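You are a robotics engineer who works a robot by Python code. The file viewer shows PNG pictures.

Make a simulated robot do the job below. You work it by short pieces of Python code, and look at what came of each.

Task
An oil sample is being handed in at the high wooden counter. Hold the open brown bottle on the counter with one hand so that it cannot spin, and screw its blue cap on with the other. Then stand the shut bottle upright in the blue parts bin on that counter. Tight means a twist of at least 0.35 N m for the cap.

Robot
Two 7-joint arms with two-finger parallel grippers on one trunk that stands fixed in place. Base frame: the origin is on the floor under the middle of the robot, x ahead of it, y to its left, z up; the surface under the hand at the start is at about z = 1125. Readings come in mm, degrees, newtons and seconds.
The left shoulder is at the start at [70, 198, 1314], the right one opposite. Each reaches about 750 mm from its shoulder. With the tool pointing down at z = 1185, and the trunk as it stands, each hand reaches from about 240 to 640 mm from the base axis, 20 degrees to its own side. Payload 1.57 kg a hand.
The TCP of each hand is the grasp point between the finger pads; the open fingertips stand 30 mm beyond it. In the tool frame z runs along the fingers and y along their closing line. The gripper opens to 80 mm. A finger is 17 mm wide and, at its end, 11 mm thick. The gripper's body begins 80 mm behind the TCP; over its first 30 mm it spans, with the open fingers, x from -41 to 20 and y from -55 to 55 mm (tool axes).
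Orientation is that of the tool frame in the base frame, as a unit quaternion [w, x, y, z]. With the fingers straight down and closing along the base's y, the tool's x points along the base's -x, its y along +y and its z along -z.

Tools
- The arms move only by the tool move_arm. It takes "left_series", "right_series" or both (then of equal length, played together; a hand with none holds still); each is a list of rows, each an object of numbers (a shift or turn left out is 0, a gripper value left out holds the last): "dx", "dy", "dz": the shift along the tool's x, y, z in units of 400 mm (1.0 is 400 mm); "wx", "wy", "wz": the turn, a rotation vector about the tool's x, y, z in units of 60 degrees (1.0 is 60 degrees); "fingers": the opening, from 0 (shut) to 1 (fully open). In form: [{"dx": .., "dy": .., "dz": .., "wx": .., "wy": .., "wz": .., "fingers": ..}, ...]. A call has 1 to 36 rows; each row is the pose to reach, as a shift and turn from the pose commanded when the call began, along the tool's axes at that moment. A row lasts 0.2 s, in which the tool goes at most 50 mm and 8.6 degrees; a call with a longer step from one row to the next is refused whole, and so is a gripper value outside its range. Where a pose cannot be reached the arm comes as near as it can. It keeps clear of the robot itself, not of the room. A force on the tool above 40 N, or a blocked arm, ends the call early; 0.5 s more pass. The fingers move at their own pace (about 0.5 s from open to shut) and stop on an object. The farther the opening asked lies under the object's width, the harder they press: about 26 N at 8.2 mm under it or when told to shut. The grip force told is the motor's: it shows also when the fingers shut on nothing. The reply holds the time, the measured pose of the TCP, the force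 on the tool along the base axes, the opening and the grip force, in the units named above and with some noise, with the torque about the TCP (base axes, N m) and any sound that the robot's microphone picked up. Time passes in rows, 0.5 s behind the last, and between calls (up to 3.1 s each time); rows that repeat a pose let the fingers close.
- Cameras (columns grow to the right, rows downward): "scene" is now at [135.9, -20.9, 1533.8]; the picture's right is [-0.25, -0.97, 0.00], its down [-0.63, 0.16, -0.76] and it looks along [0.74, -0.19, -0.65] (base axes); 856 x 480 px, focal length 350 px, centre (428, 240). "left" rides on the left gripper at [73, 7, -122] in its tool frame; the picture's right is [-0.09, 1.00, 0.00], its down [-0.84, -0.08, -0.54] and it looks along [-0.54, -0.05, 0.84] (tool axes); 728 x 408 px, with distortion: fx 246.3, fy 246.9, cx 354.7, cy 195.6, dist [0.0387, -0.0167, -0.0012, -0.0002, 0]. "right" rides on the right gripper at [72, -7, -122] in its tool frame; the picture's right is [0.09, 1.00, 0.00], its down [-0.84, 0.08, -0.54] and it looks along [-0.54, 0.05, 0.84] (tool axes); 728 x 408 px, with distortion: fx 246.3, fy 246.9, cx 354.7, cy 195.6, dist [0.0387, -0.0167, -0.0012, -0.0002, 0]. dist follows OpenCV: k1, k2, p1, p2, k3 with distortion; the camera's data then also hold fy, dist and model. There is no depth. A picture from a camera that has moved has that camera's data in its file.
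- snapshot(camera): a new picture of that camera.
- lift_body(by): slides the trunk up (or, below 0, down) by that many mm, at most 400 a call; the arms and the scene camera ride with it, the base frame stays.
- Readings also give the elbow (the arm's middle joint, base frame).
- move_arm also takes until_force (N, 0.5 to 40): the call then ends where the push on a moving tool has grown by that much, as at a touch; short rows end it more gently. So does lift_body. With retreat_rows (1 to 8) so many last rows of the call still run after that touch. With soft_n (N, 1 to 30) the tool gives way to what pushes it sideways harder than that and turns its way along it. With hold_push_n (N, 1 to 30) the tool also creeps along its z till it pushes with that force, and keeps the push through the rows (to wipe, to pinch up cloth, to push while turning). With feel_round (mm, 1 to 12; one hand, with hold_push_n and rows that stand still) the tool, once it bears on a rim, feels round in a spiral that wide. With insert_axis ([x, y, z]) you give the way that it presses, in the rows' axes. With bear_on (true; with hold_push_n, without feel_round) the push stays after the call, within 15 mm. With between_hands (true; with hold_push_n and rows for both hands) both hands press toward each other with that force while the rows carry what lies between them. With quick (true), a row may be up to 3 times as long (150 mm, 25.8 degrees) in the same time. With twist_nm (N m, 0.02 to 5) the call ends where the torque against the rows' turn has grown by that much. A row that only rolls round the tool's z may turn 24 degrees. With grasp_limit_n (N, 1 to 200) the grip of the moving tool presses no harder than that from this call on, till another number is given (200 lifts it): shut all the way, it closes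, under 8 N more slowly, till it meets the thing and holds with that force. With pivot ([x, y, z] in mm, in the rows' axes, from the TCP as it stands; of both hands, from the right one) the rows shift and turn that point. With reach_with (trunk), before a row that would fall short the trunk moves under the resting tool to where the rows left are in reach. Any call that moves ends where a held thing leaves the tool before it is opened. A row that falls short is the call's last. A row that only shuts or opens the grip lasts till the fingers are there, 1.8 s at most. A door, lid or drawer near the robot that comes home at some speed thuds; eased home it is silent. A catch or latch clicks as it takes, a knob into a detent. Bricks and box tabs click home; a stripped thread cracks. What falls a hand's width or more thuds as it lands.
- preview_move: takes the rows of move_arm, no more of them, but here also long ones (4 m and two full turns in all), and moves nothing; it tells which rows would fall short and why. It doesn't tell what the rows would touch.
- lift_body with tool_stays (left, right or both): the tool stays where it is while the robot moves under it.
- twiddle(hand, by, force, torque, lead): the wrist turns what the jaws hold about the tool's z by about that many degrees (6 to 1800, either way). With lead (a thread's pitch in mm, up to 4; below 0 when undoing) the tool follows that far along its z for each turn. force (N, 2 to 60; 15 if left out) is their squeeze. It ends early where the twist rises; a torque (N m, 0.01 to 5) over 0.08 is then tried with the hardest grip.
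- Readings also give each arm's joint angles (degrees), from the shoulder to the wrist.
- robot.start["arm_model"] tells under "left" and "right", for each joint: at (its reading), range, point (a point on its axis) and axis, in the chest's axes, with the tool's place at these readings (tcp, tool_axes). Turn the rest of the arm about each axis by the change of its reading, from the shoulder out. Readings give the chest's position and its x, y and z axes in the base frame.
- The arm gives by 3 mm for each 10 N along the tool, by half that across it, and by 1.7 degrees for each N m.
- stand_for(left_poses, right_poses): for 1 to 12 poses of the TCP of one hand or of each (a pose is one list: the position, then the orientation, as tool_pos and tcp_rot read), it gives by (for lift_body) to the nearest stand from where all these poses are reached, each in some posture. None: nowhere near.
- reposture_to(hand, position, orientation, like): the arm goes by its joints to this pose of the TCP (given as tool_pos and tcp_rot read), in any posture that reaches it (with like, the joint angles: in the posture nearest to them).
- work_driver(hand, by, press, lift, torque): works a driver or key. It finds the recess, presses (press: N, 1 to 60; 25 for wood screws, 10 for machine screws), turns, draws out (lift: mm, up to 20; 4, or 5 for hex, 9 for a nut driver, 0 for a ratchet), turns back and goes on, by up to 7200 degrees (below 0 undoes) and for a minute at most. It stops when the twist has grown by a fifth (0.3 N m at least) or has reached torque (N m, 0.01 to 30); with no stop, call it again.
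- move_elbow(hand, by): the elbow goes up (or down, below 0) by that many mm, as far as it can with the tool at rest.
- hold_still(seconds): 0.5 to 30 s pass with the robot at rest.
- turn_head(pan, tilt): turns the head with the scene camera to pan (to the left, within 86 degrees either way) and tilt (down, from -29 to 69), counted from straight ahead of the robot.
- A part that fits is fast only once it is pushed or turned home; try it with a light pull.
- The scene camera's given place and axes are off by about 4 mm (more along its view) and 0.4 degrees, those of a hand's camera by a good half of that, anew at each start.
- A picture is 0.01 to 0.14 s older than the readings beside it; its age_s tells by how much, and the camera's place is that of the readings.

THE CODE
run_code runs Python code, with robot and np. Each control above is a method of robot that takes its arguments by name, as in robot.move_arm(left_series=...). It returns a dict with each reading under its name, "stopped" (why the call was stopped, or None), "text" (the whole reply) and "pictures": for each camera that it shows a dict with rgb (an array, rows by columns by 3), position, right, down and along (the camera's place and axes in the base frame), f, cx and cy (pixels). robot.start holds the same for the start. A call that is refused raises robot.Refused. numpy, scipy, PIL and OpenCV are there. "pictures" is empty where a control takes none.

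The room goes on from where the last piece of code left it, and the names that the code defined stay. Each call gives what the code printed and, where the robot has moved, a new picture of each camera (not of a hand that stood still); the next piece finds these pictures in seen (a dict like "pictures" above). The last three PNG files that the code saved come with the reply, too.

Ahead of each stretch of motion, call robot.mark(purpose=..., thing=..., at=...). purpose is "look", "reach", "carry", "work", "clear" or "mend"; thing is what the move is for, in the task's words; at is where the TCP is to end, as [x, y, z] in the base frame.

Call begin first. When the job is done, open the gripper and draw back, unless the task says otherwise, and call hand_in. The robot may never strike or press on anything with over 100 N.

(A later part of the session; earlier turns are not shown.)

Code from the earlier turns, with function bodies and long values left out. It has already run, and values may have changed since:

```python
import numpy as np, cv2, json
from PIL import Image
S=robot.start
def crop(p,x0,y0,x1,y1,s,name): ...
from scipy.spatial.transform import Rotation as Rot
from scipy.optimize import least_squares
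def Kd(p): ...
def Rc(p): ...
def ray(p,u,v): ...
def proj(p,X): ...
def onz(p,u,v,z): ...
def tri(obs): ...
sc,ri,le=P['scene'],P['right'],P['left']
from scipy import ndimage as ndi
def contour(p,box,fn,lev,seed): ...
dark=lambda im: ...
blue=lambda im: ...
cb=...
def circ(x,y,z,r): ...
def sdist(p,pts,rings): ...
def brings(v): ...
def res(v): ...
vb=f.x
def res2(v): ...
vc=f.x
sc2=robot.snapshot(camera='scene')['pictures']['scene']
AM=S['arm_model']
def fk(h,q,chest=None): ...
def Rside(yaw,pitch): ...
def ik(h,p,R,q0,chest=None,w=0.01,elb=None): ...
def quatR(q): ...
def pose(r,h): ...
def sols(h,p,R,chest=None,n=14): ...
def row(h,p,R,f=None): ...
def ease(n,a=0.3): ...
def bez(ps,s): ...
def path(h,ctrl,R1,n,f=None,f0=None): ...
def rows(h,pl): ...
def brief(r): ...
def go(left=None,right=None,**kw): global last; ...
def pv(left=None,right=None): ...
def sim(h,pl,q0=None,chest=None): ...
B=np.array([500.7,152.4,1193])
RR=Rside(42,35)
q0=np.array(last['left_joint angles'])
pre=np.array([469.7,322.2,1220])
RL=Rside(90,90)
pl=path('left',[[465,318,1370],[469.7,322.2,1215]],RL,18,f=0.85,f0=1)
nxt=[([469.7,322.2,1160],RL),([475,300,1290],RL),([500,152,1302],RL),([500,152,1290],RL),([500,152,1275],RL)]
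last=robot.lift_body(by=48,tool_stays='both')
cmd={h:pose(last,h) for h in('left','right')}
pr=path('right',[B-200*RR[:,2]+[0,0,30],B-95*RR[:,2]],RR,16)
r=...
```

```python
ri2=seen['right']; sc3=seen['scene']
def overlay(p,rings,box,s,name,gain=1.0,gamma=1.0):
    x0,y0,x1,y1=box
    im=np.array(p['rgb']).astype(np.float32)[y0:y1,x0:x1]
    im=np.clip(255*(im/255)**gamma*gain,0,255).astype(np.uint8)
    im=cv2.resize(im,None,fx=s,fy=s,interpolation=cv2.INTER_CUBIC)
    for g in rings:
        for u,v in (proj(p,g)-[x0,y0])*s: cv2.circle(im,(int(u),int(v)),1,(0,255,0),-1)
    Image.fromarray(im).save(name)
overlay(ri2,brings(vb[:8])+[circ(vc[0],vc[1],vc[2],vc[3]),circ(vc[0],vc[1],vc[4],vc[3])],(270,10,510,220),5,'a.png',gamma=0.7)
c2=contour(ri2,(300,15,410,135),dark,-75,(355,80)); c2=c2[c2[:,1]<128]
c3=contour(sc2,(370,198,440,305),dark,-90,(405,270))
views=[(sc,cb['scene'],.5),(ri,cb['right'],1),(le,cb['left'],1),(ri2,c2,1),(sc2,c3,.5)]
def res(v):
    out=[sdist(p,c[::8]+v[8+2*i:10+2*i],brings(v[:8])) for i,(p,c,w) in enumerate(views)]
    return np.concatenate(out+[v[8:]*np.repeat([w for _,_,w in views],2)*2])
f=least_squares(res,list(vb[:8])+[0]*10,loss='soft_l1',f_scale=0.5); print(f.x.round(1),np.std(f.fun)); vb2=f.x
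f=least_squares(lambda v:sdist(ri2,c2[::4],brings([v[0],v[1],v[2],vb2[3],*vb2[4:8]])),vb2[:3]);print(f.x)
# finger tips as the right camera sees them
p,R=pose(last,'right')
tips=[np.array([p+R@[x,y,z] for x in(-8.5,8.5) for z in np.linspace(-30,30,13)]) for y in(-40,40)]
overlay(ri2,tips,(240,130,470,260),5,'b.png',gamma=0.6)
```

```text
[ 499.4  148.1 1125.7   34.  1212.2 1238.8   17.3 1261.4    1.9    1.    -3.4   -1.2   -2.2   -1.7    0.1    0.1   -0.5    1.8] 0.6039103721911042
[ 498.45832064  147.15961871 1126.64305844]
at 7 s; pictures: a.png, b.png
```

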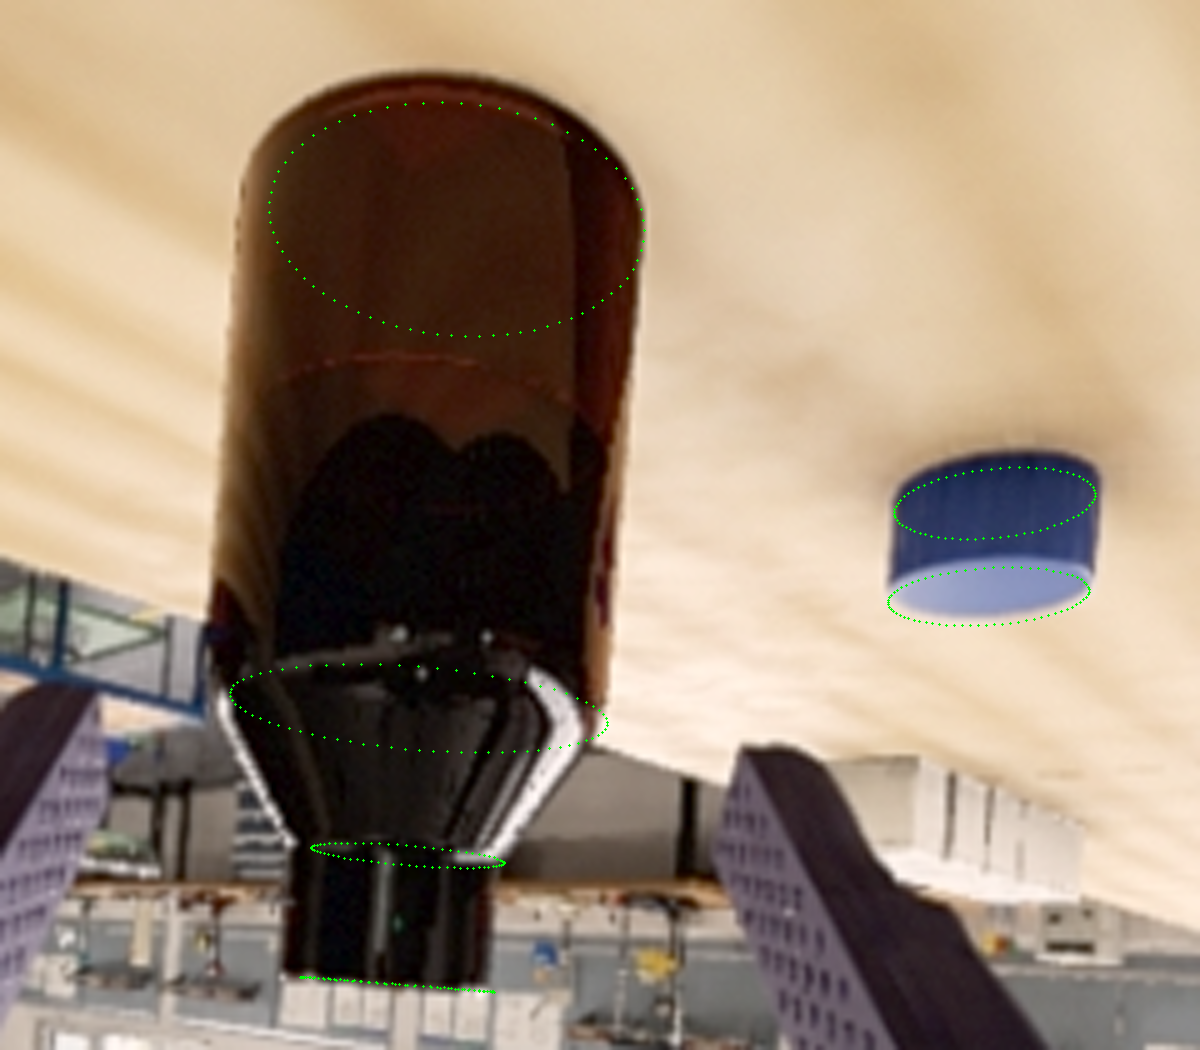

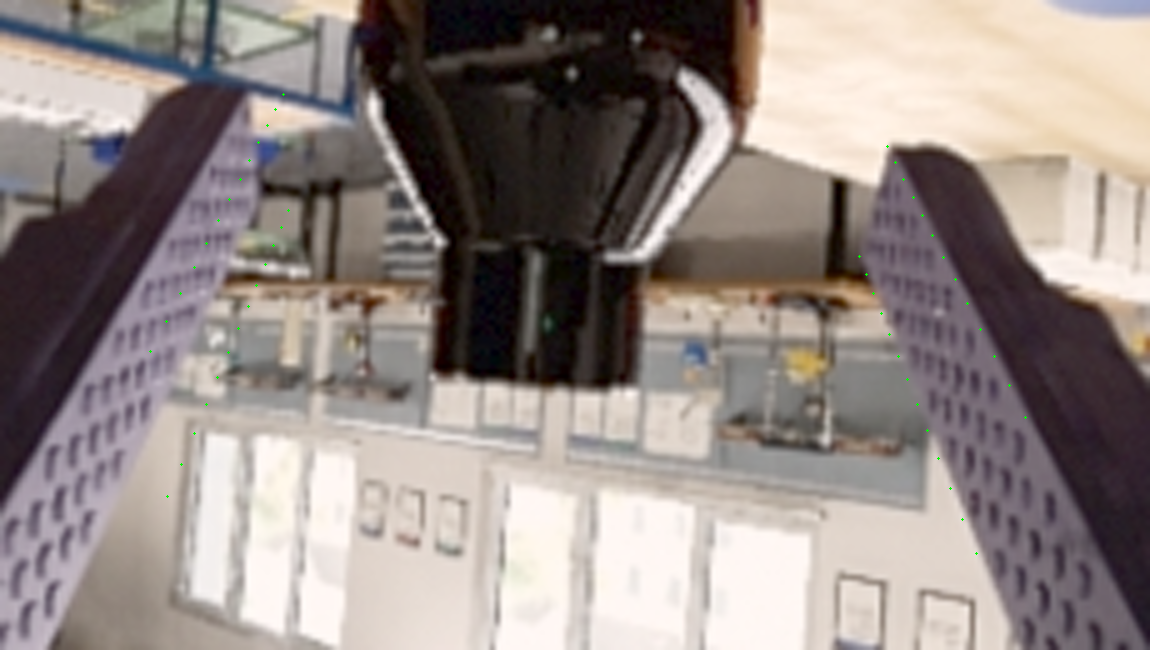

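```python
overlay(ri,[],(240,130,480,250),6,'a.png',gamma=0.8)
overlay(le,[],(240,130,480,250),6,'b.png',gamma=0.8)
a=np.vstack([np.array(p['rgb'])[255:400,100:600] for p in(ri,le)]).astype(np.float32)
Image.fromarray(cv2.resize((255*(a/255)**0.6).astype(np.uint8),None,fx=3,fy=3,interpolation=cv2.INTER_CUBIC)).save('c.png')
```

```text
at 7 s; pictures: a.png, b.png, c.png
```

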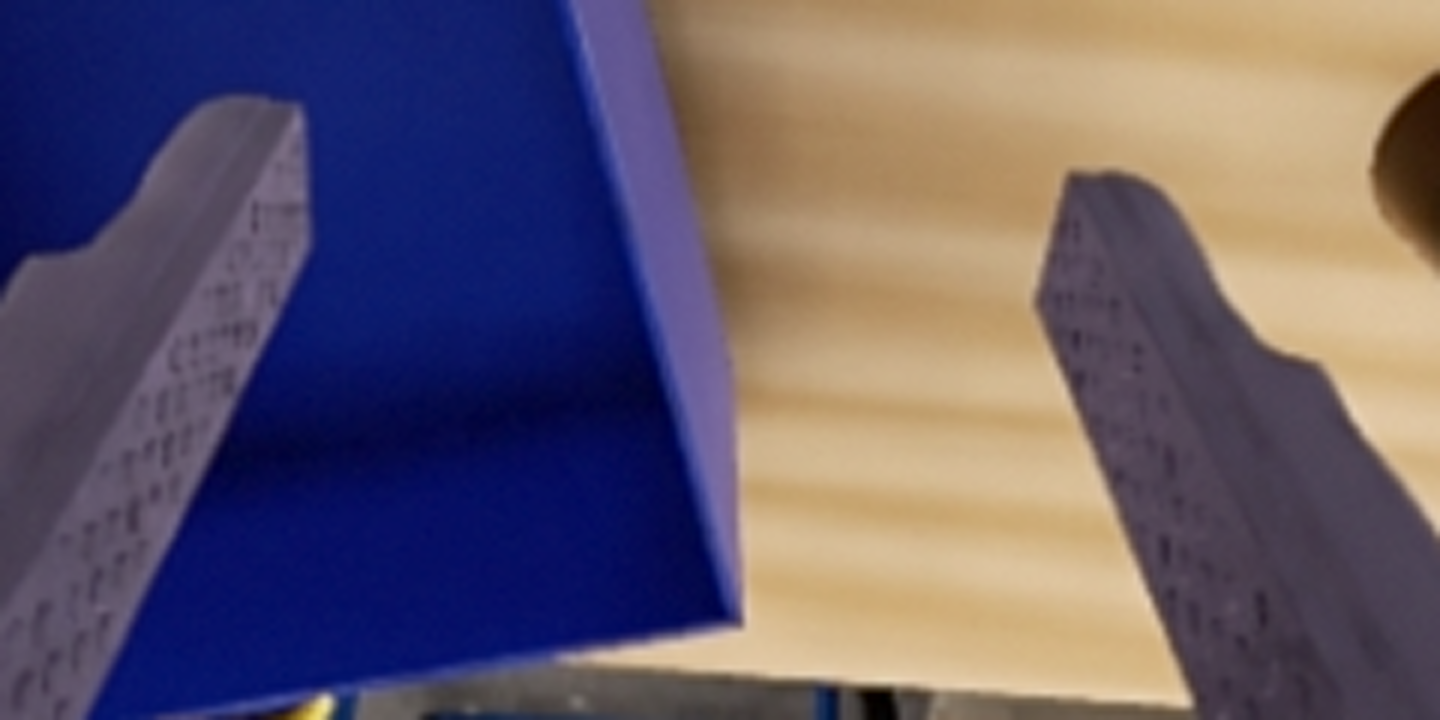

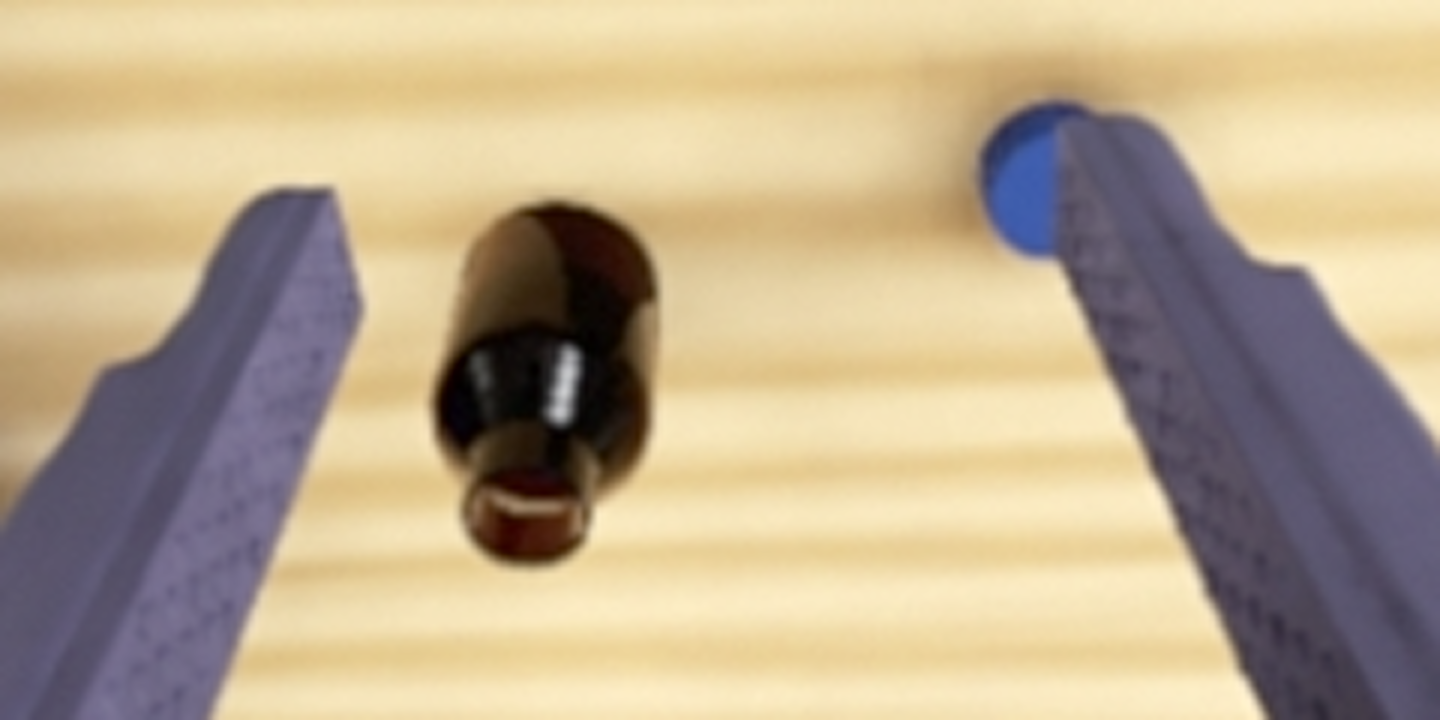

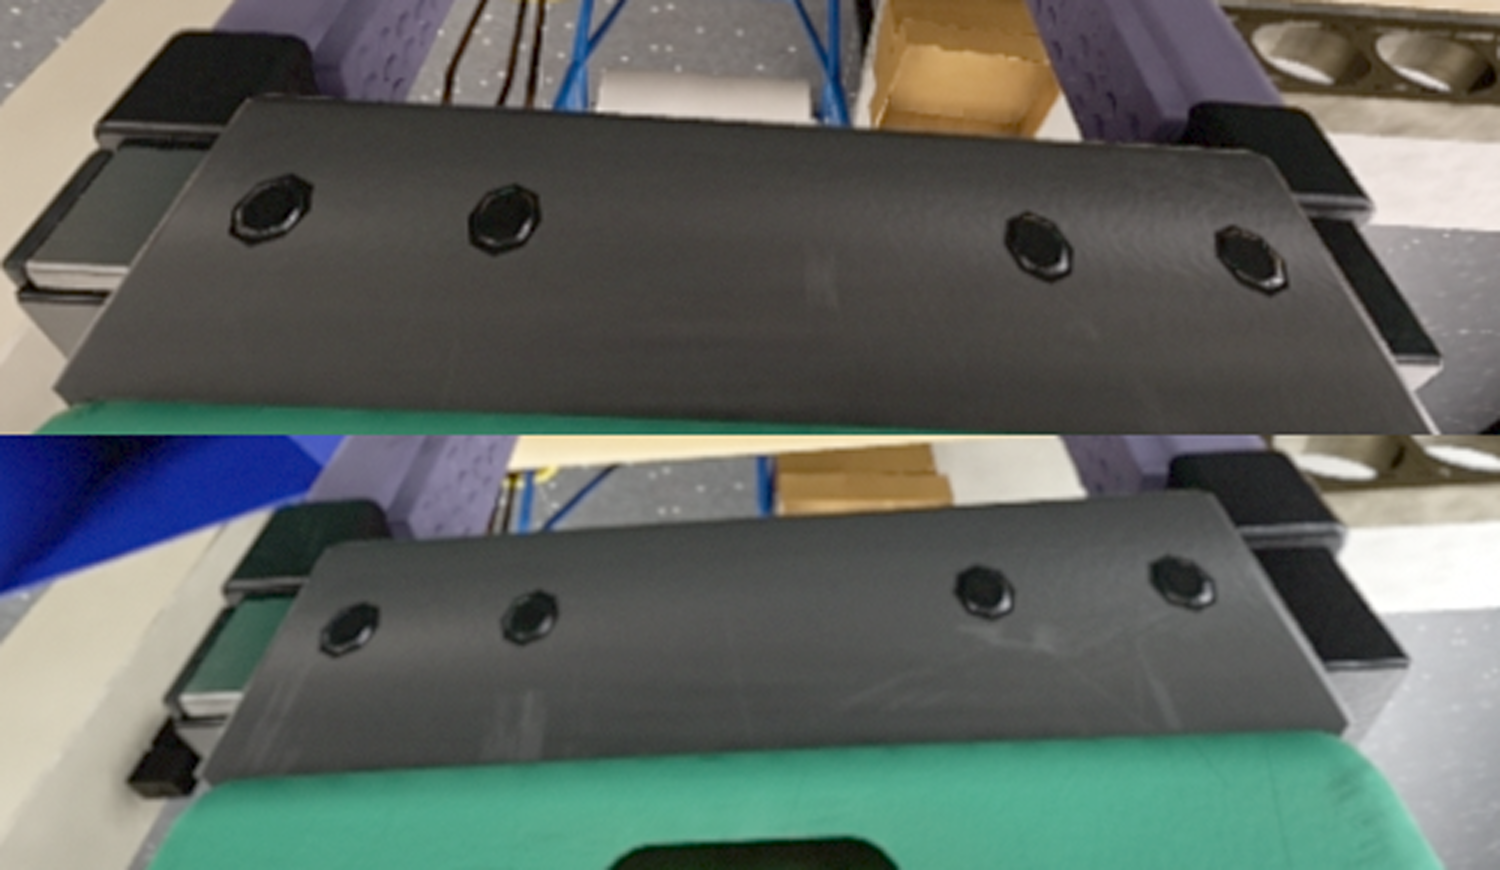

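```python
from scipy.spatial import ConvexHull
def corr(p,m):
    R=Rc(p); q=dict(p); q['position']=np.array(p['position'])+R@m[:3]
    R2=R@Rot.from_rotvec(np.radians(m[3:])).as_matrix(); q['right'],q['down'],q['along']=R2.T; return q
def intool(p,ps):
    t,R=ps; q=dict(p); q['position']=R.T@(p['position']-t)
    for k in('right','down','along'): q[k]=R.T@p[k]
    return q
TC={'right':intool(ri,pose(S,'right')),'left':intool(le,pose(S,'left'))}
FE={'right':np.vstack([np.array([[303,102],[313,245],[1068,171],[1034,302]])/6+[240,130],np.array([[271,209],[504,219],[1039,246],[1251,260]])/3+[100,255]]),
    'left':np.vstack([np.array([[333,186],[366,312],[1058,118],[1055,254]])/6+[240,130],np.array([[350,629-435],[529,617-435],[985,592-435],[1182,582-435]])/3+[100,255]])}
def sdist(p,pts,rings,grad=False):
    ds=[];ns=[];pr_=[proj(p,a) for a in rings]
    for a,b in zip(pr_[:-1],pr_[1:]):
        E=ConvexHull(np.vstack([a,b])).equations; D=pts@E[:,:2].T+E[:,2]; ds.append(D.max(1)); ns.append(E[D.argmax(1),:2])
    ds=np.array(ds)
    if grad: return ds.min(0),np.array(ns)[ds.argmin(0),np.arange(len(pts))]
    return ds.min(0)
def edges(p,rings,w=3,keep=None,ming=12):
    pr_=[proj(p,a) for a in rings]; pts=[]
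    for a,b in zip(pr_[:-1],pr_[1:]):
        q=np.vstack([a,b]); v=q[ConvexHull(q).vertices]; v=np.vstack([v,v[:1]])
        L=np.r_[0,np.cumsum(np.linalg.norm(np.diff(v,axis=0),axis=1))]; s=np.arange(0,L[-1],2.)
        pts.append(np.c_[np.interp(s,L,v[:,0]),np.interp(s,L,v[:,1])])
    pts=np.vstack(pts); d,n=sdist(p,pts,rings,True); k=d>-0.05; pts,n=pts[k],n[k]
    H,W=p['rgb'].shape[:2]; k=(pts[:,0]>5)&(pts[:,0]<W-5)&(pts[:,1]>5)&(pts[:,1]<H-5)
    if keep is not None: k&=keep(pts)
    pts,n=pts[k],n[k]
    t=np.arange(-w-.5,w+.51,0.1); xy=pts[:,None]+n[:,None]*t[None,:,None]-0.5
    im=np.array(p['rgb']).astype(float)
    prof=np.stack([ndi.map_coordinates(im[...,c],[xy[...,1],xy[...,0]],order=3) for c in range(3)],-1)
    g=np.linalg.norm(prof[:,10:]-prof[:,:-10],axis=-1); i=g.argmax(1); ok=(g.max(1)>ming)&(i>0)&(i<g.shape[1]-1)
    return (pts+n*t[i+5][:,None])[ok]
crings=lambda v:[circ(v[0],v[1],v[2],v[3]),circ(v[0],v[1],v[4],v[3])]
CI={'scene':0,'right':1,'left':2}
def unpack(v): return v[:18].reshape(3,6),v[18:26],np.r_[v[26:28],v[20],v[28:30]],v[30:37]
V=np.r_[np.zeros(18),vb2[:8],468,319,23.4,1150,8.5,42,20,-88,15,30,30]
BV=[('scene',sc,None),('scene',sc2,None),('right',ri,None),('left',le,None),('right',ri2,None),('scene',sc3,lambda q:q[:,1]<275)]
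CV=[('scene',sc,None),('scene',sc2,None),('scene',sc3,None),('right',ri,None),('right',ri2,None),('left',le,lambda q:q[:,0]<414)]
def bundle(V,ws=(4,2.5,2)):
    for w in ws:
        M,b,c,g=unpack(V)
        eb=[edges(corr(p,M[CI[k]]),brings(b),w,kp) for k,p,kp in BV]; ec=[edges(corr(p,M[CI[k]]),crings(c),w,kp) for k,p,kp in CV]
        def parts(v):
            M,b,c,g=unpack(v); o=[]
            for (k,p,_),e in zip(BV,eb): o.append(sdist(corr(p,M[CI[k]]),e,brings(b)))
            for (k,p,_),e in zip(CV,ec): o.append(sdist(corr(p,M[CI[k]]),e,crings(c)))
            X=np.array([[g[0],-g[1],g[6]],[-g[0],-g[1],g[6]],[g[0],g[1],g[6]],[-g[0],g[1],g[6]],[g[2],-g[5],g[3]],[g[2],-g[4],g[3]],[g[2],g[4],g[3]],[g[2],g[5],g[3]]])
            fe=[(proj(corr(TC[k],M[CI[k]]),X)-FE[k]).ravel() for k in FE]
            pri=np.r_[M[0]/[3,3,5,.4,.4,.4],M[1]/[2,2,3,.25,.25,.25],M[2]/[2,2,3,.25,.25,.25],(g[2]-20)/2,(g[6]-30)/1,(b[2]-1125)/2]
            return o,fe,pri
        def res(v):
            o,fe,pri=parts(v); o=[np.sign(a)*np.sqrt(2*.25*(np.sqrt(1+a*a/.25)-1))*min(1,np.sqrt(40/len(a))) for a in o]
            return np.concatenate(o+[a*2 for a in fe]+[pri])
        V=least_squares(res,V,max_nfev=15,diff_step=None).x
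    o,fe,pri=parts(V); M,b,c,g=unpack(V)
    print(M.round(2));print('bottle',b.round(1));print('cap',c.round(1));print('grip',g.round(1)); print([round(float(a.std()),2) for a in o],[round(float(a.std()),2) for a in fe])
    return V
V=bundle(V); M,bv,cv,g=unpack(V)
overlay(corr(ri2,M[1]),brings(bv)+crings(cv),(270,10,510,220),5,'a.png',gamma=0.7)
```

```text
[[-1.55  1.47  5.49 -0.   -0.3  -0.05]
 [ 3.4  -0.74  5.97  0.03 -0.19 -0.19]
 [ 0.94 -2.64 -2.63  0.1  -0.19  0.08]]
bottle [ 500.6  151.8 1126.    34.4 1210.7 1240.3   17.7 1260.8]
cap [ 469.4  320.6 1126.    23.5 1149.8]
grip [  8.3  40.7  19.6 -89.   18.3  33.3  29.9]
[0.52, 0.39, 0.36, 0.46, 0.77, 0.47, 0.22, 0.22, 0.18, 0.26, 0.46, 0.21] [0.25, 0.25]
at 7 s; pictures: a.png
```

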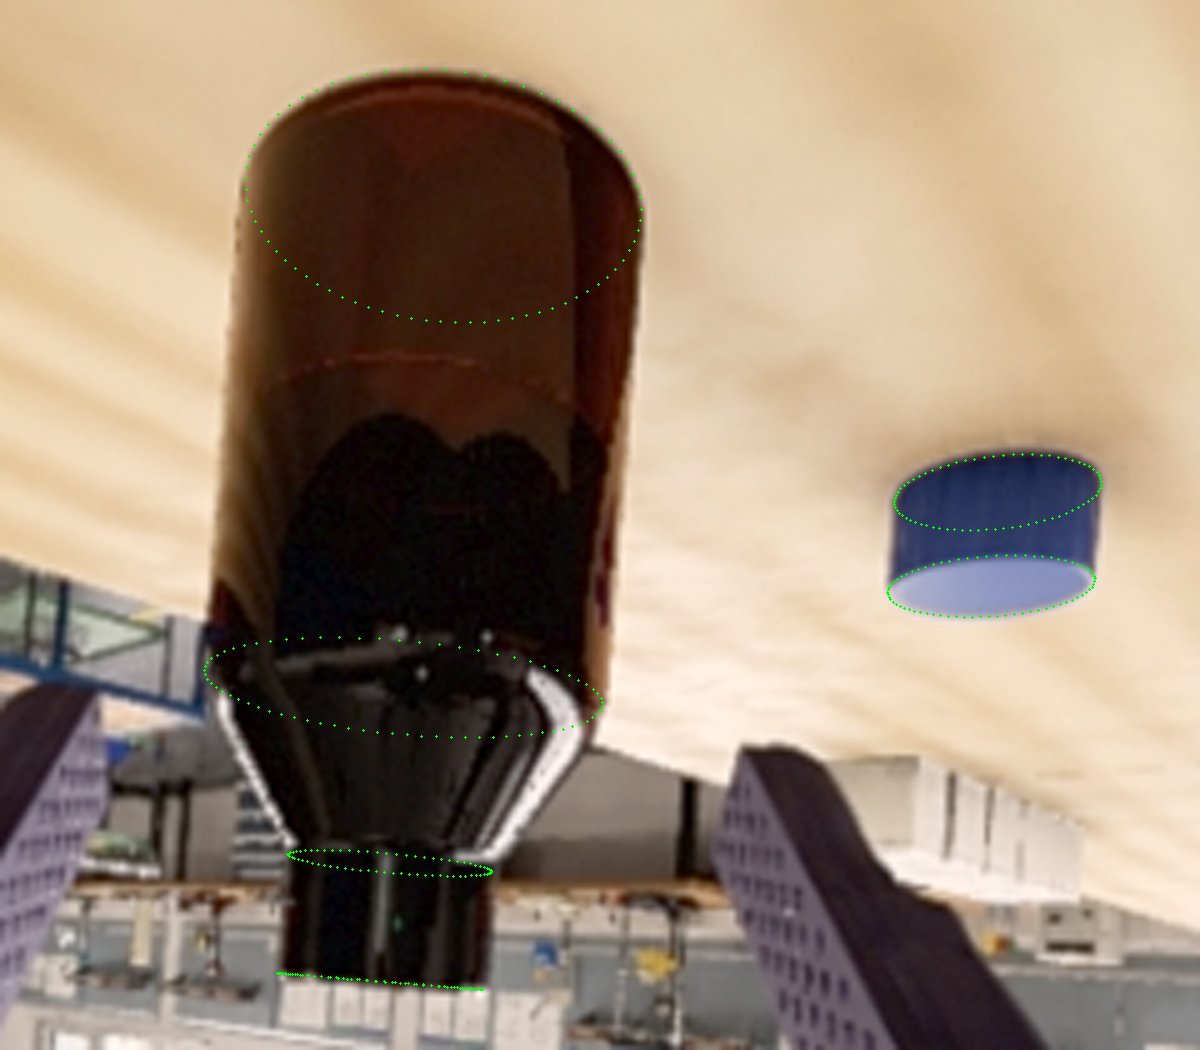

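```python
cs=lambda p:corr(p,M[0]); cr=lambda p:corr(p,M[1]); cl=lambda p:corr(p,M[2])
A_=tri([(cs(sc),393,173),(cr(ri),363,234),(cs(sc2),583,188),(cs(sc3),575,215)]);B_=tri([(cs(sc),537,303),(cr(ri),308,26),(cl(le),63,131),(cs(sc2),743,394)])
C_=tri([(cs(sc),711,203),(cr(ri),56,95)]);print(A_,B_,C_,onz(cs(sc),543,127,1264),onz(cs(sc2),800,180,1264),onz(cs(sc3),779,207,1264))
bA,bB,bC=A_[0],B_[0],C_[0]; bD=bA+bC-bB; rim=1266; print(bD)
cor=np.array([bA,bB,bC,bD])[:,:2]
def dwall(X):
    X=np.atleast_2d(X); o=[]
    for a,b in zip(cor,np.roll(cor,-1,0)):
        t=np.clip((X[:,:2]-a)@(b-a)/((b-a)@(b-a)),0,1); d=np.linalg.norm(X[:,:2]-a-t[:,None]*(b-a),axis=1)
        o.append(np.hypot(d,np.maximum(0,X[:,2]-rim)))
    return np.min(o)
def axes(h,q):
    m=AM[h];R=np.eye(3);o=[]
    for i in range(7):
        a=np.array(m['axis'][i]);o.append(R@a);R=R@Rot.from_rotvec(a*np.radians(q[i]-m['at'][i])).as_matrix()
    return np.array(o)
def clear(q,ch):
    p,R,pts=fk('right',q,ch); ax=axes('right',q)
    e=pts[4]+ax[4]*((pts[5]-pts[4])@ax[4]); seg=np.linspace(pts[4],e,30)
    return dict(fore=round(dwall(seg)-42),wrist=round(dwall(pts[5])-50),cam=round(dwall(p+R@[80,0,-135])-40),tips=round(dwall([p+R@[0,s*52,z] for s in(-1,1) for z in(30,-30,-90)])-10),end=e.round(0))
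ch=last['chest position']
for pit in (35,38):
  R0=Rside(42,pit); qg,_=ik('right',B-17*R0[:,2],R0,np.array(last['right_joint angles']),ch)
  for yaw,b in ((0,(595,-250)),(18,(595,-250)),(-15,(625,-340)),(30,(570,-190)),(42,(565,-180))):
    R=Rside(yaw,pit); q=qg
    for s in np.linspace(0,1,6)[1:]:
        Rs=Rside(42+(yaw-42)*s,pit); q,e=ik('right',np.r_[B[:2]+(np.array(b)-B[:2])*s,1360]-17*Rs[:,2],Rs,q,ch,w=.05)
    for z in(1300,1250,1197): q,e=ik('right',np.r_[b,z]-17*R[:,2],R,q,ch,w=.05)
    print(pit,yaw,b,q.round(0),fk('right',q,ch)[2][3].round(0),clear(q,ch))
    for el in(1380,1500):
        q2,e=ik('right',np.r_[b,z]-17*R[:,2],R,q,ch,w=.005,elb=el); print('      ',q2.round(0),fk('right',q2,ch)[2][3].round(0),clear(q2,ch))
```

```text
(array([ 608.1,  -83.9, 1265.4]), [0.8, 0.8, 0.5, 1.3]) (array([ 325.2, -175.4, 1264.4]), [0.8, 1.0, 1.7, 2.8]) (array([ 422.9, -477.5, 1265.4]), [1.0, 1.0]) [ 710.89360609 -388.50045163 1264.        ] [ 711.01023439 -394.65237547 1264.        ] [ 711.91377282 -394.5006442  1264.        ]
[ 705.8 -386.  1266.4]
35 0 (595, -250) [ 114.   69. -133.  119.   26.  -44.   86.] [ 178. -423. 1388.] {'fore': -17, 'wrist': 34, 'cam': 32, 'tips': 27, 'end': array([ 376., -246., 1281.])}
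       [ 109.   70. -127.  119.   26.  -45.   84.] [ 177. -424. 1380.] {'fore': -17, 'wrist': 34, 'cam': 32, 'tips': 27, 'end': array([ 377., -243., 1281.])}
       [ 126.   65. -147.  119.   24.  -40.   93.] [ 182. -417. 1412.] {'fore': -16, 'wrist': 34, 'cam': 32, 'tips': 27, 'end': array([ 377., -252., 1281.])}
35 18 (595, -250) [ 113.   75. -129.  116.   44.  -26.   53.] [ 155. -433. 1377.] {'fore': -12, 'wrist': 28, 'cam': 23, 'tips': 43, 'end': array([ 383., -283., 1290.])}
       [ 115.   75. -131.  116.   44.  -25.   54.] [ 155. -433. 1380.] {'fore': -13, 'wrist': 28, 'cam': 23, 'tips': 43, 'end': array([ 383., -283., 1290.])}
       [ 128.   72. -147.  116.   40.  -21.   62.] [ 159. -429. 1399.] {'fore': -15, 'wrist': 28, 'cam': 24, 'tips': 43, 'end': array([ 383., -290., 1287.])}
35 -15 (625, -340) [ 115.   66. -134.  107.   30.  -46.   90.] [ 187. -418. 1393.] {'fore': -7, 'wrist': 50, 'cam': 52, 'tips': 9, 'end': array([ 414., -283., 1281.])}
       [ 107.   68. -126.  107.   30.  -48.   87.] [ 185. -420. 1380.] {'fore': -9, 'wrist': 50, 'cam': 52, 'tips': 9, 'end': array([ 415., -280., 1281.])}
       [ 124.   63. -147.  107.   30.  -43.   96.] [ 190. -411. 1414.] {'fore': -5, 'wrist': 50, 'cam': 52, 'tips': 9, 'end': array([ 413., -289., 1281.])}
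35 30 (570, -190) [ 112.   75. -127.  122.   53.  -23.   41.] [ 158. -432. 1378.] {'fore': -7, 'wrist': 27, 'cam': 22, 'tips': 26, 'end': array([ 369., -256., 1297.])}
       [ 113.   75. -129.  122.   52.  -23.   41.] [ 158. -432. 1380.] {'fore': -8, 'wrist': 27, 'cam': 22, 'tips': 26, 'end': array([ 369., -256., 1297.])}
       [ 129.   70. -147.  121.   47.  -17.   50.] [ 162. -427. 1404.] {'fore': -12, 'wrist': 27, 'cam': 22, 'tips': 26, 'end': array([ 369., -264., 1292.])}
35 42 (565, -180) [ 112.   74. -121.  118.   90.  -23.    1.] [ 163. -430. 1383.] {'fore': 25, 'wrist': 34, 'cam': 31, 'tips': 16, 'end': array([ 388., -262., 1327.])}
       [ 110.   74. -119.  118.   90.  -24.    1.] [ 162. -430. 1380.] {'fore': 24, 'wrist': 34, 'cam': 31, 'tips': 16, 'end': array([ 388., -262., 1327.])}
       [ 135.   66. -147.  117.  101.  -14.   -2.] [ 171. -418. 1427.] {'fore': 31, 'wrist': 34, 'cam': 31, 'tips': 16, 'end': array([ 390., -261., 1330.])}
38 0 (595, -250) [ 115.   68. -132.  119.   33.  -45.   81.] [ 182. -420. 1393.] {'fore': -4, 'wrist': 45, 'cam': 33, 'tips': 28, 'end': array([ 381., -241., 1292.])}
       [ 108.   69. -123.  119.   33.  -47.   78.] [ 180. -422. 1380.] {'fore': -5, 'wrist': 45, 'cam': 33, 'tips': 28, 'end': array([ 382., -238., 1293.])}
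       [ 128.   63. -147.  119.   32.  -40.   88.] [ 185. -413. 1420.] {'fore': -4, 'wrist': 45, 'cam': 33, 'tips': 28, 'end': array([ 381., -248., 1292.])}
38 18 (595, -250) [ 113.   74. -127.  116.   53.  -29.   47.] [ 160. -431. 1382.] {'fore': 3, 'wrist': 40, 'cam': 25, 'tips': 43, 'end': array([ 388., -276., 1304.])}
       [ 112.   74. -126.  116.   53.  -30.   47.] [ 160. -431. 1380.] {'fore': 3, 'wrist': 40, 'cam': 25, 'tips': 43, 'end': array([ 388., -276., 1304.])}
       [ 130.   70. -147.  116.   50.  -23.   55.] [ 164. -426. 1408.] {'fore': 0, 'wrist': 40, 'cam': 25, 'tips': 43, 'end': array([ 388., -282., 1301.])}
38 -15 (625, -340) [ 116.   65. -134.  107.   37.  -47.   86.] [ 190. -415. 1398.] {'fore': 5, 'wrist': 60, 'cam': 53, 'tips': 9, 'end': array([ 420., -280., 1292.])}
       [ 106.   67. -122.  107.   36.  -49.   81.] [ 188. -418. 1380.] {'fore': 3, 'wrist': 60, 'cam': 53, 'tips': 9, 'end': array([ 421., -276., 1292.])}
       [ 126.   61. -147.  107.   37.  -43.   91.] [ 193. -408. 1421.] {'fore': 7, 'wrist': 60, 'cam': 53, 'tips': 9, 'end': array([ 418., -286., 1292.])}
38 30 (570, -190) [ 112.   74. -124.  121.   60.  -28.   36.] [ 163. -430. 1381.] {'fore': 8, 'wrist': 39, 'cam': 23, 'tips': 26, 'end': array([ 374., -249., 1311.])}
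       [ 111.   74. -123.  121.   60.  -28.   35.] [ 163. -430. 1380.] {'fore': 8, 'wrist': 39, 'cam': 23, 'tips': 26, 'end': array([ 374., -249., 1311.])}
       [ 131.   68. -147.  121.   57.  -20.   44.] [ 167. -423. 1414.] {'fore': 3, 'wrist': 39, 'cam': 23, 'tips': 26, 'end': array([ 374., -256., 1306.])}
38 42 (565, -180) [ 110.   73. -117.  117.   91.  -28.    1.] [ 168. -428. 1383.] {'fore': 34, 'wrist': 45, 'cam': 32, 'tips': 17, 'end': array([ 393., -258., 1336.])}
       [ 108.   73. -115.  117.   90.  -29.    1.] [ 167. -428. 1380.] {'fore': 34, 'wrist': 45, 'cam': 32, 'tips': 17, 'end': array([ 393., -258., 1336.])}
       [ 136.   63. -147.  116.  103.  -17.   -2.] [ 176. -413. 1435.] {'fore': 42, 'wrist': 45, 'cam': 33, 'tips': 17, 'end': array([ 395., -256., 1339.])}
at 7 s; pictures: none, as the robot has not moved
```

```python
B=np.array([500.5,151.6,1196]); G=B-17*RR[:,2]
robot.mark(purpose="reach",thing="open brown bottle",at=list(map(float,G.round())))
pr=path('right',[G],RR,7)
r=go(right=pr+[(G,RR,0.95),(G,RR,0.89),(G,RR,0.83),(G,RR,0.7),(G,RR,0.5)])
```

```text
time_s: 9.9
left_tool_pos: [328.3, 213.9, 1464.7]
left_tcp_rot: [-0.001, -0.001, 1.0, -0.001]
left_force: [-0.2, 1.3, 0.7]
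left_mean force: [-0.1, -0.04, 0.0]
left_torque: [-0.01, 0.0, -0.03]
left_width: 80.0
left_finger_force: 0.1
left_joint angles: [1.7, 140.1, 44.1, 101.8, 152.6, -107.5, 43.4]
left_elbow: [82.7, 341.9, 1570.3]
right_tool_pos: [490.8, 141.7, 1207.4]
right_tcp_rot: [0.432, -0.317, 0.828, 0.167]
right_force: [1.5, -0.5, 3.6]
right_mean force: [1.0, -0.24, 1.46]
right_torque: [-0.01, 0.01, 0.01]
right_width: 67.8
right_finger_force: 25.8
right_joint angles: [109.8, 16.2, -123.6, 112.9, 25.4, -38.6, 100.1]
right_elbow: [306.5, -245.2, 1434.2]
right joints allow a turn about the tool's z of: [150.0, -320.0]
trunk travel left (down, up): [-936.0, 4.0]
chest position: [3.3, 0.9, 1361.8]
at 10 s; pictures: scene, right
```

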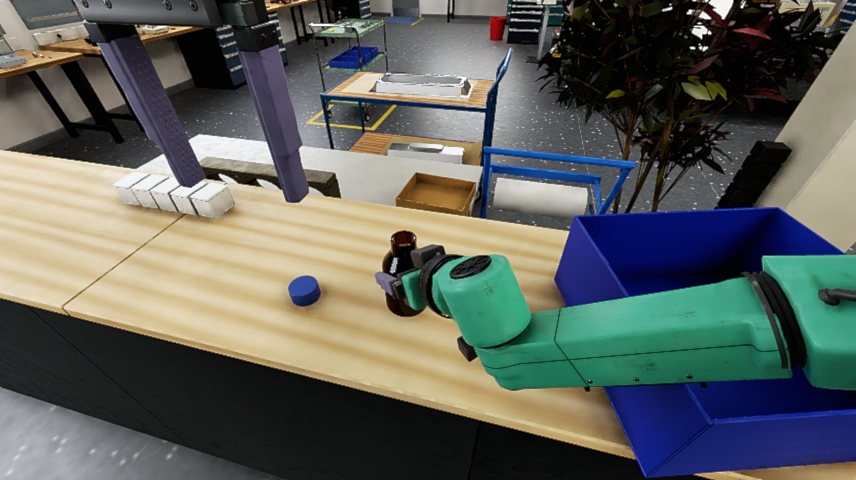

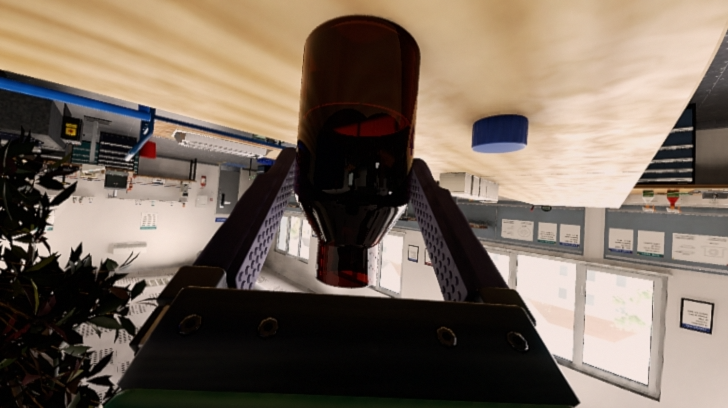

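```python
ri3=seen['right']; sc4=seen['scene']
robot.mark(purpose="reach",thing="blue cap",at=[469,321,1160])
RL=Rside(100,90)
pl=path('left',[[465,318,1370],[cv[0],cv[1],1205]],RL,18,f=0.85,f0=1)
nxt=[([469.7,322.2,1160],RL),([475,300,1290],RL),([500,152,1305],RL),([500,152,1290],RL),([500,152,1275],RL)]
r=pv(left=pl+nxt)
if 'every row is in reach' in r['text']: r=go(left=pl)
```

```text
every row is in reach
time_s: 14.4
left_tool_pos: [469.5, 322.8, 1208.4]
left_tcp_rot: [0.0, 0.765, -0.644, -0.001]
left_force: [-0.3, 0.1, 0.1]
left_torque: [-0.01, -0.01, 0.03]
left_width: 68.8
left_finger_force: 0.0
left_joint angles: [-31.5, 132.9, 24.2, 102.2, 123.5, -70.3, 127.0]
left_elbow: [185.0, 374.9, 1501.8]
right_tool_pos: [490.4, 141.6, 1207.3]
right_tcp_rot: [0.431, -0.317, 0.828, 0.168]
right_force: [0.9, -1.3, 3.7]
right_torque: [0.02, -0.02, 0.01]
right_width: 67.8
right_finger_force: 25.7
right_joint angles: [110.0, 16.3, -123.6, 113.2, 25.5, -38.7, 100.1]
right_elbow: [306.5, -245.2, 1434.2]
left joints allow a turn about the tool's z of: [300.0, -50.0]
trunk travel left (down, up): [-936.0, 4.0]
chest position: [3.8, 1.6, 1360.4]
at 14 s; pictures: scene, left
```

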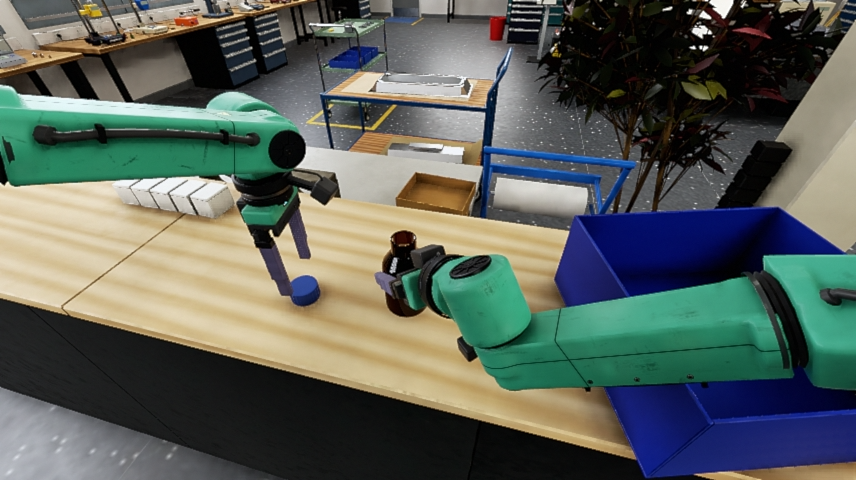

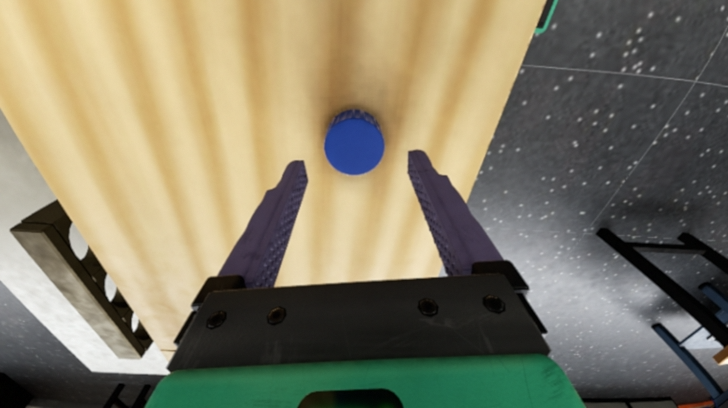

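```python
le2=seen['left']
r=robot.snapshot(camera='left'); print(r['text']); le2=r['pictures']['left']
CV+= [('left',le2,None),('right',ri3,None)]
V=bundle(V,(3,2)); M,bv,cv,g=unpack(V)
def tcp_from_cam(p,h):
    R=Rc(p)@np.linalg.inv(Rc(TC[h])); return p['position']-R@TC[h]['position'],R
print(tcp_from_cam(le2,'left')[0])
e=edges(cl(le2),crings(cv),2)
f=least_squares(lambda v:sdist(cl(le2),e,crings([v[0],v[1],*cv[2:]])),cv[:2],loss='soft_l1',f_scale=.5);print('cap by left only',f.x)
overlay(cl(le2),crings(cv),(280,90,430,200),7,'a.png')
overlay(cr(ri3),brings(bv),(250,5,460,295),4,'b.png',gamma=.6)
```

```text
taken
[[-3.01  1.69  6.19 -0.09 -0.05 -0.04]
 [ 3.54  0.55  6.61  0.36 -0.31 -0.12]
 [ 1.17 -1.5  -1.84  0.26 -0.3   0.13]]
bottle [ 500.4  151.  1125.5   34.3 1209.9 1239.6   17.8 1259.6]
cap [ 468.9  318.4 1125.5   23.2 1149.6]
grip [  8.2  40.3  18.9 -89.2  18.1  33.   28.6]
[0.46, 0.38, 0.36, 0.39, 1.15, 0.5, 0.23, 0.32, 0.2, 0.25, 0.3, 0.27, 0.61, 0.47] [0.32, 0.32]
[ 467.51541586  319.68754875 1205.37123515]
cap by left only [469.12146561 317.92957011]
at 14 s; pictures: a.png, b.png
```

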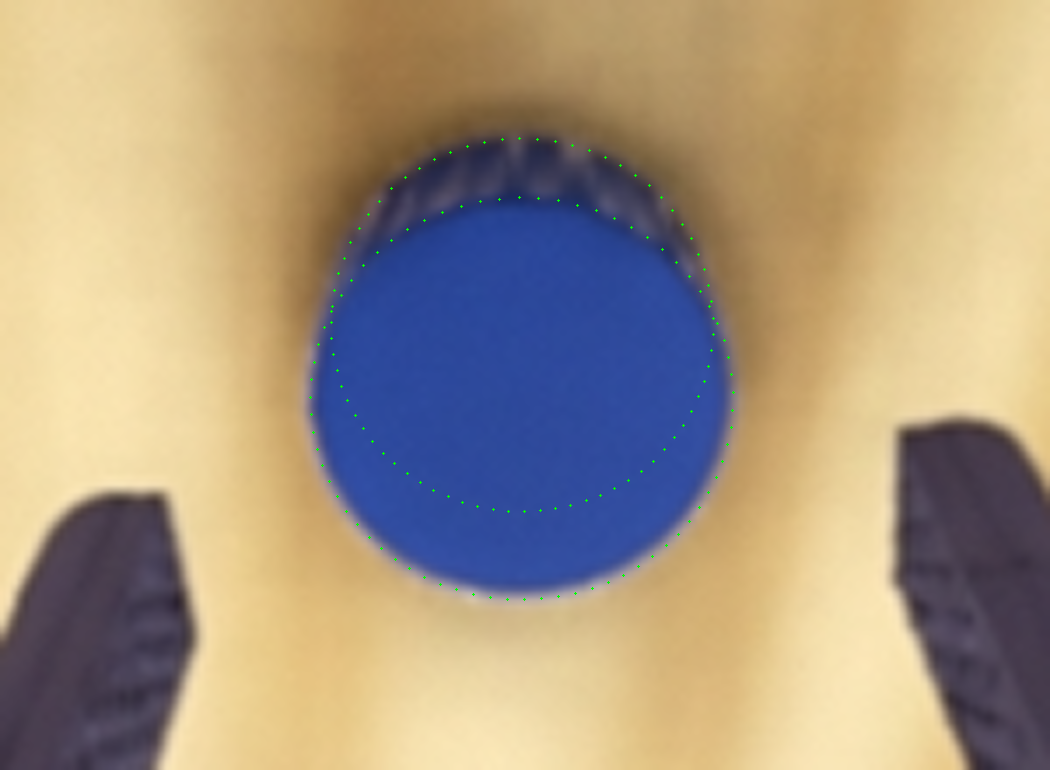

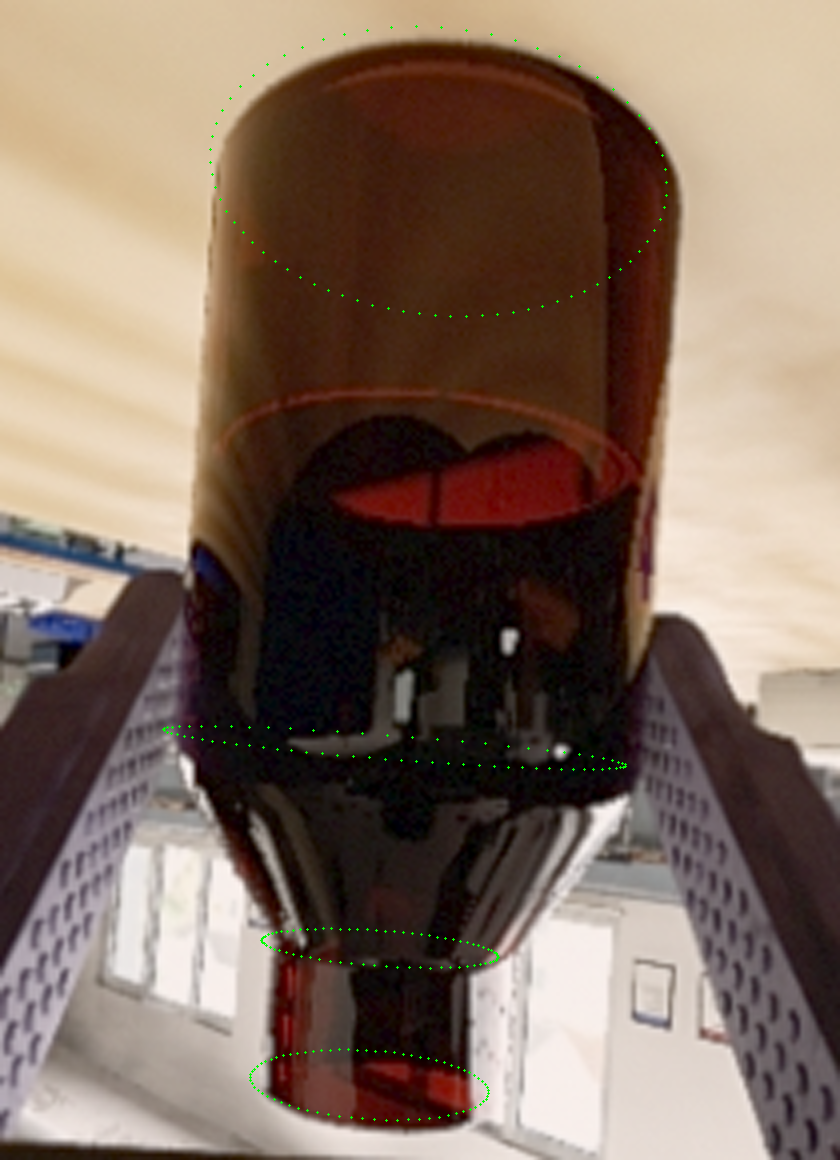

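```python
print(tcp_from_cam(seen['left'],'left')[0], last['pictures'].keys())
if 'left' in last['pictures']: print(tcp_from_cam(last['pictures']['left'],'left')[0])
for h in('left','right'):
    print(h,TC[h]['position'])
    for i in range(4):
        r=robot.snapshot(camera=h); p,R=tcp_from_cam(r['pictures'][h],h); print(p.round(2),R[:,2].round(4),r['pictures'][h]['age_s'])
print(r.keys())
```

```text
[ 467.51541586  319.68754875 1205.37123515] dict_keys([])
left [  71.49030382    4.79618061 -123.40969618]
[ 467.52  319.69 1205.37] [-0.001  0.001 -1.   ] 0.034
[ 467.52  319.69 1205.37] [-0.001  0.001 -1.   ] 0.034
[ 467.52  319.69 1205.37] [-0.001  0.001 -1.   ] 0.034
[ 467.52  319.69 1205.37] [-0.001  0.001 -1.   ] 0.034
right [  72.71805458   -8.95458195 -122.1       ]
[ 487.52  142.56 1207.7 ] [ 0.6103  0.5498 -0.5703] 0.052
[ 487.52  142.56 1207.7 ] [ 0.6103  0.5498 -0.5703] 0.052
[ 487.52  142.56 1207.7 ] [ 0.6103  0.5498 -0.5703] 0.052
[ 487.52  142.56 1207.7 ] [ 0.6103  0.5498 -0.5703] 0.052
dict_keys(['stopped', 'text', 'taken', 'pictures'])
at 14 s; pictures: none, as the robot has not moved
```

```python
TC['left']['position']=np.array([73,7,-122.]);TC['right']['position']=np.array([72,-7,-122.])
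def bundle(V,ws=(3,2)):
    pics=[]
    for k,p,_ in BV+CV:
        if not any(p is q for q in pics): pics.append(p)
    ix=lambda p:[i for i,q in enumerate(pics) if q is p][0]
    W=np.r_[V[:37],np.zeros(3*len(pics))]
    def cam(v,k,p):
        q=corr(p,v[6*CI[k]:6*CI[k]+6]); i=37+3*ix(p); q['position']=q['position']+v[i:i+3]; return q
    for w in ws:
        M,b,c,g=unpack(W)
        eb=[edges(cam(W,k,p),brings(b),w,kp) for k,p,kp in BV]; ec=[edges(cam(W,k,p),crings(c),w,kp) for k,p,kp in CV]
        def parts(v):
            M,b,c,g=unpack(v); o=[]
            for (k,p,_),e in zip(BV,eb): o.append(sdist(cam(v,k,p),e,brings(b)))
            for (k,p,_),e in zip(CV,ec): o.append(sdist(cam(v,k,p),e,crings(c)))
            X=np.array([[g[0],-g[1],g[6]],[-g[0],-g[1],g[6]],[g[0],g[1],g[6]],[-g[0],g[1],g[6]],[g[2],-g[5],g[3]],[g[2],-g[4],g[3]],[g[2],g[4],g[3]],[g[2],g[5],g[3]]])
            fe=[(proj(corr(TC[k],M[CI[k]]),X)-FE[k]).ravel() for k in FE]
            pri=np.r_[M[0]/[3,3,5,.4,.4,.4],M[1]/[2,2,3,.25,.25,.25],M[2]/[2,2,3,.25,.25,.25],(g[2]-20)/1,(g[6]-30)/.7,(g[1]-40.2)/.4,(b[2]-1125)/2,v[37:]/1.0]
            return o,fe,pri
        def res(v):
            o,fe,pri=parts(v); o=[np.sign(a)*np.sqrt(2*.25*(np.sqrt(1+a*a/.25)-1))*min(1,np.sqrt(40/len(a))) for a in o]
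            return np.concatenate(o+[a*2 for a in fe]+[pri])
        W=least_squares(res,W,max_nfev=10).x
    o,fe,pri=parts(W); M,b,c,g=unpack(W)
    print(M.round(2));print('bottle',b.round(1));print('cap',c.round(1));print('grip',g.round(1)); print([round(float(a.std()),2) for a in o],[round(float(a.std()),2) for a in fe]);print(W[37:].reshape(-1,3).round(1))
    return W
V=bundle(V,(4,2)); M,bv,cv,g=unpack(V)
def toolcam(p,h):
    q=corr(TC[h],M[CI[h]]); q['rgb']=p['rgb']; return q
hc=cv[4]-cv[2]
def capintool(p,v0,keep=None,ws=(5,3,2),r=None):
    q=toolcam(p,'left'); v=np.array(v0,float); r=cv[3] if r is None else r
    mk=lambda v:[circ(v[0],v[1],v[2],r),circ(v[0],v[1],v[2]-hc,r)]
    for w in ws:
        e=edges(q,mk(v),w,keep); f=least_squares(lambda v:sdist(q,e,mk(v)),v,loss='soft_l1',f_scale=.5); v=f.x
    return v,q,mk(v)
v,q,rg=capintool(le2,[2,0,81]); print('cap bottom centre in tool',v)
```

```text
[[-1.61  0.59  5.81 -0.19 -0.05  0.2 ]
 [ 1.72 -1.54  5.79 -0.04 -0.27 -0.03]
 [-1.15 -0.32 -2.45  0.21 -0.18  0.09]]
bottle [ 501.6  150.2 1125.    34.5 1209.7 1239.1   17.8 1259.8]
cap [ 470.6  319.  1125.    23.4 1149.5]
grip [  8.2  40.5  19.9 -89.   18.1  33.   29.9]
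[0.42, 0.36, 0.37, 0.43, 0.75, 0.44, 0.18, 0.15, 0.15, 0.21, 0.31, 0.21, 0.33, 0.27] [0.19, 0.22]
[[-0.6 -0.1 -0.4]
 [ 0.2  0.2 -0. ]
 [-0.4 -0.5  0.1]
 [ 0.1  0.5 -0.2]
 [-0.1 -0.3 -0.6]
 [ 0.3  0.3  0.2]
 [-0.3 -0.6  0.4]
 [ 0.8  0.5  0.5]]
cap bottom centre in tool [ 1.93094706 -1.27081207 82.95496053]
at 14 s; pictures: none, as the robot has not moved
```

```python
cmd['left']=(np.array([469.5,322.3,1208.0]),RL)
Gc=cmd['left'][0]+RL@[v[0],v[1],v[2]-34.5]; print(Gc)
pl=path('left',[Gc],RL,5,f=0.74,f0=0.85)
r=go(left=pl+[(Gc,RL,0.66),(Gc,RL,0.56),(Gc,RL,0.3)])
le3=robot.snapshot(camera='left')['pictures']['left']
v,q,rg=capintool(le3,[0,0,34.5]); print('cap bottom centre in tool',v)
overlay(q,rg+[np.array([[x,s*23,30] for x in(-8.2,0,8.2) for s in(-1,1)])],(280,110,430,250),7,'a.png',gamma=.8)
```

```text
[ 471.08681101  320.61906257 1159.54503947]
time_s: 17.3
left_tool_pos: [470.6, 319.0, 1158.1]
left_tcp_rot: [0.001, 0.766, -0.643, -0.001]
left_force: [0.4, 0.0, 0.0]
left_mean force: [0.28, 0.07, -0.08]
left_torque: [-0.01, -0.01, -0.03]
left_width: 45.7
left_finger_force: 25.8
left_joint angles: [-37.8, 133.1, 23.0, 103.3, 120.1, -63.0, 128.6]
left_elbow: [199.7, 372.5, 1487.7]
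right_tool_pos: [490.4, 141.7, 1207.3]
right_tcp_rot: [0.431, -0.317, 0.828, 0.168]
right_force: [0.3, -1.1, 3.0]
right_mean force: [1.02, -0.94, 2.93]
right_torque: [-0.02, 0.02, -0.03]
right_width: 67.8
right_finger_force: 25.9
right_joint angles: [110.0, 16.3, -123.5, 113.2, 25.5, -38.7, 100.1]
right_elbow: [306.5, -245.2, 1434.2]
left joints allow a turn about the tool's z of: [300.0, -50.0]
trunk travel left (down, up): [-936.0, 4.0]
chest position: [4.0, 1.7, 1360.4]
cap bottom centre in tool [-0.10771719  0.00128067 33.64719937]
at 17 s; pictures: scene, left, a.png
```

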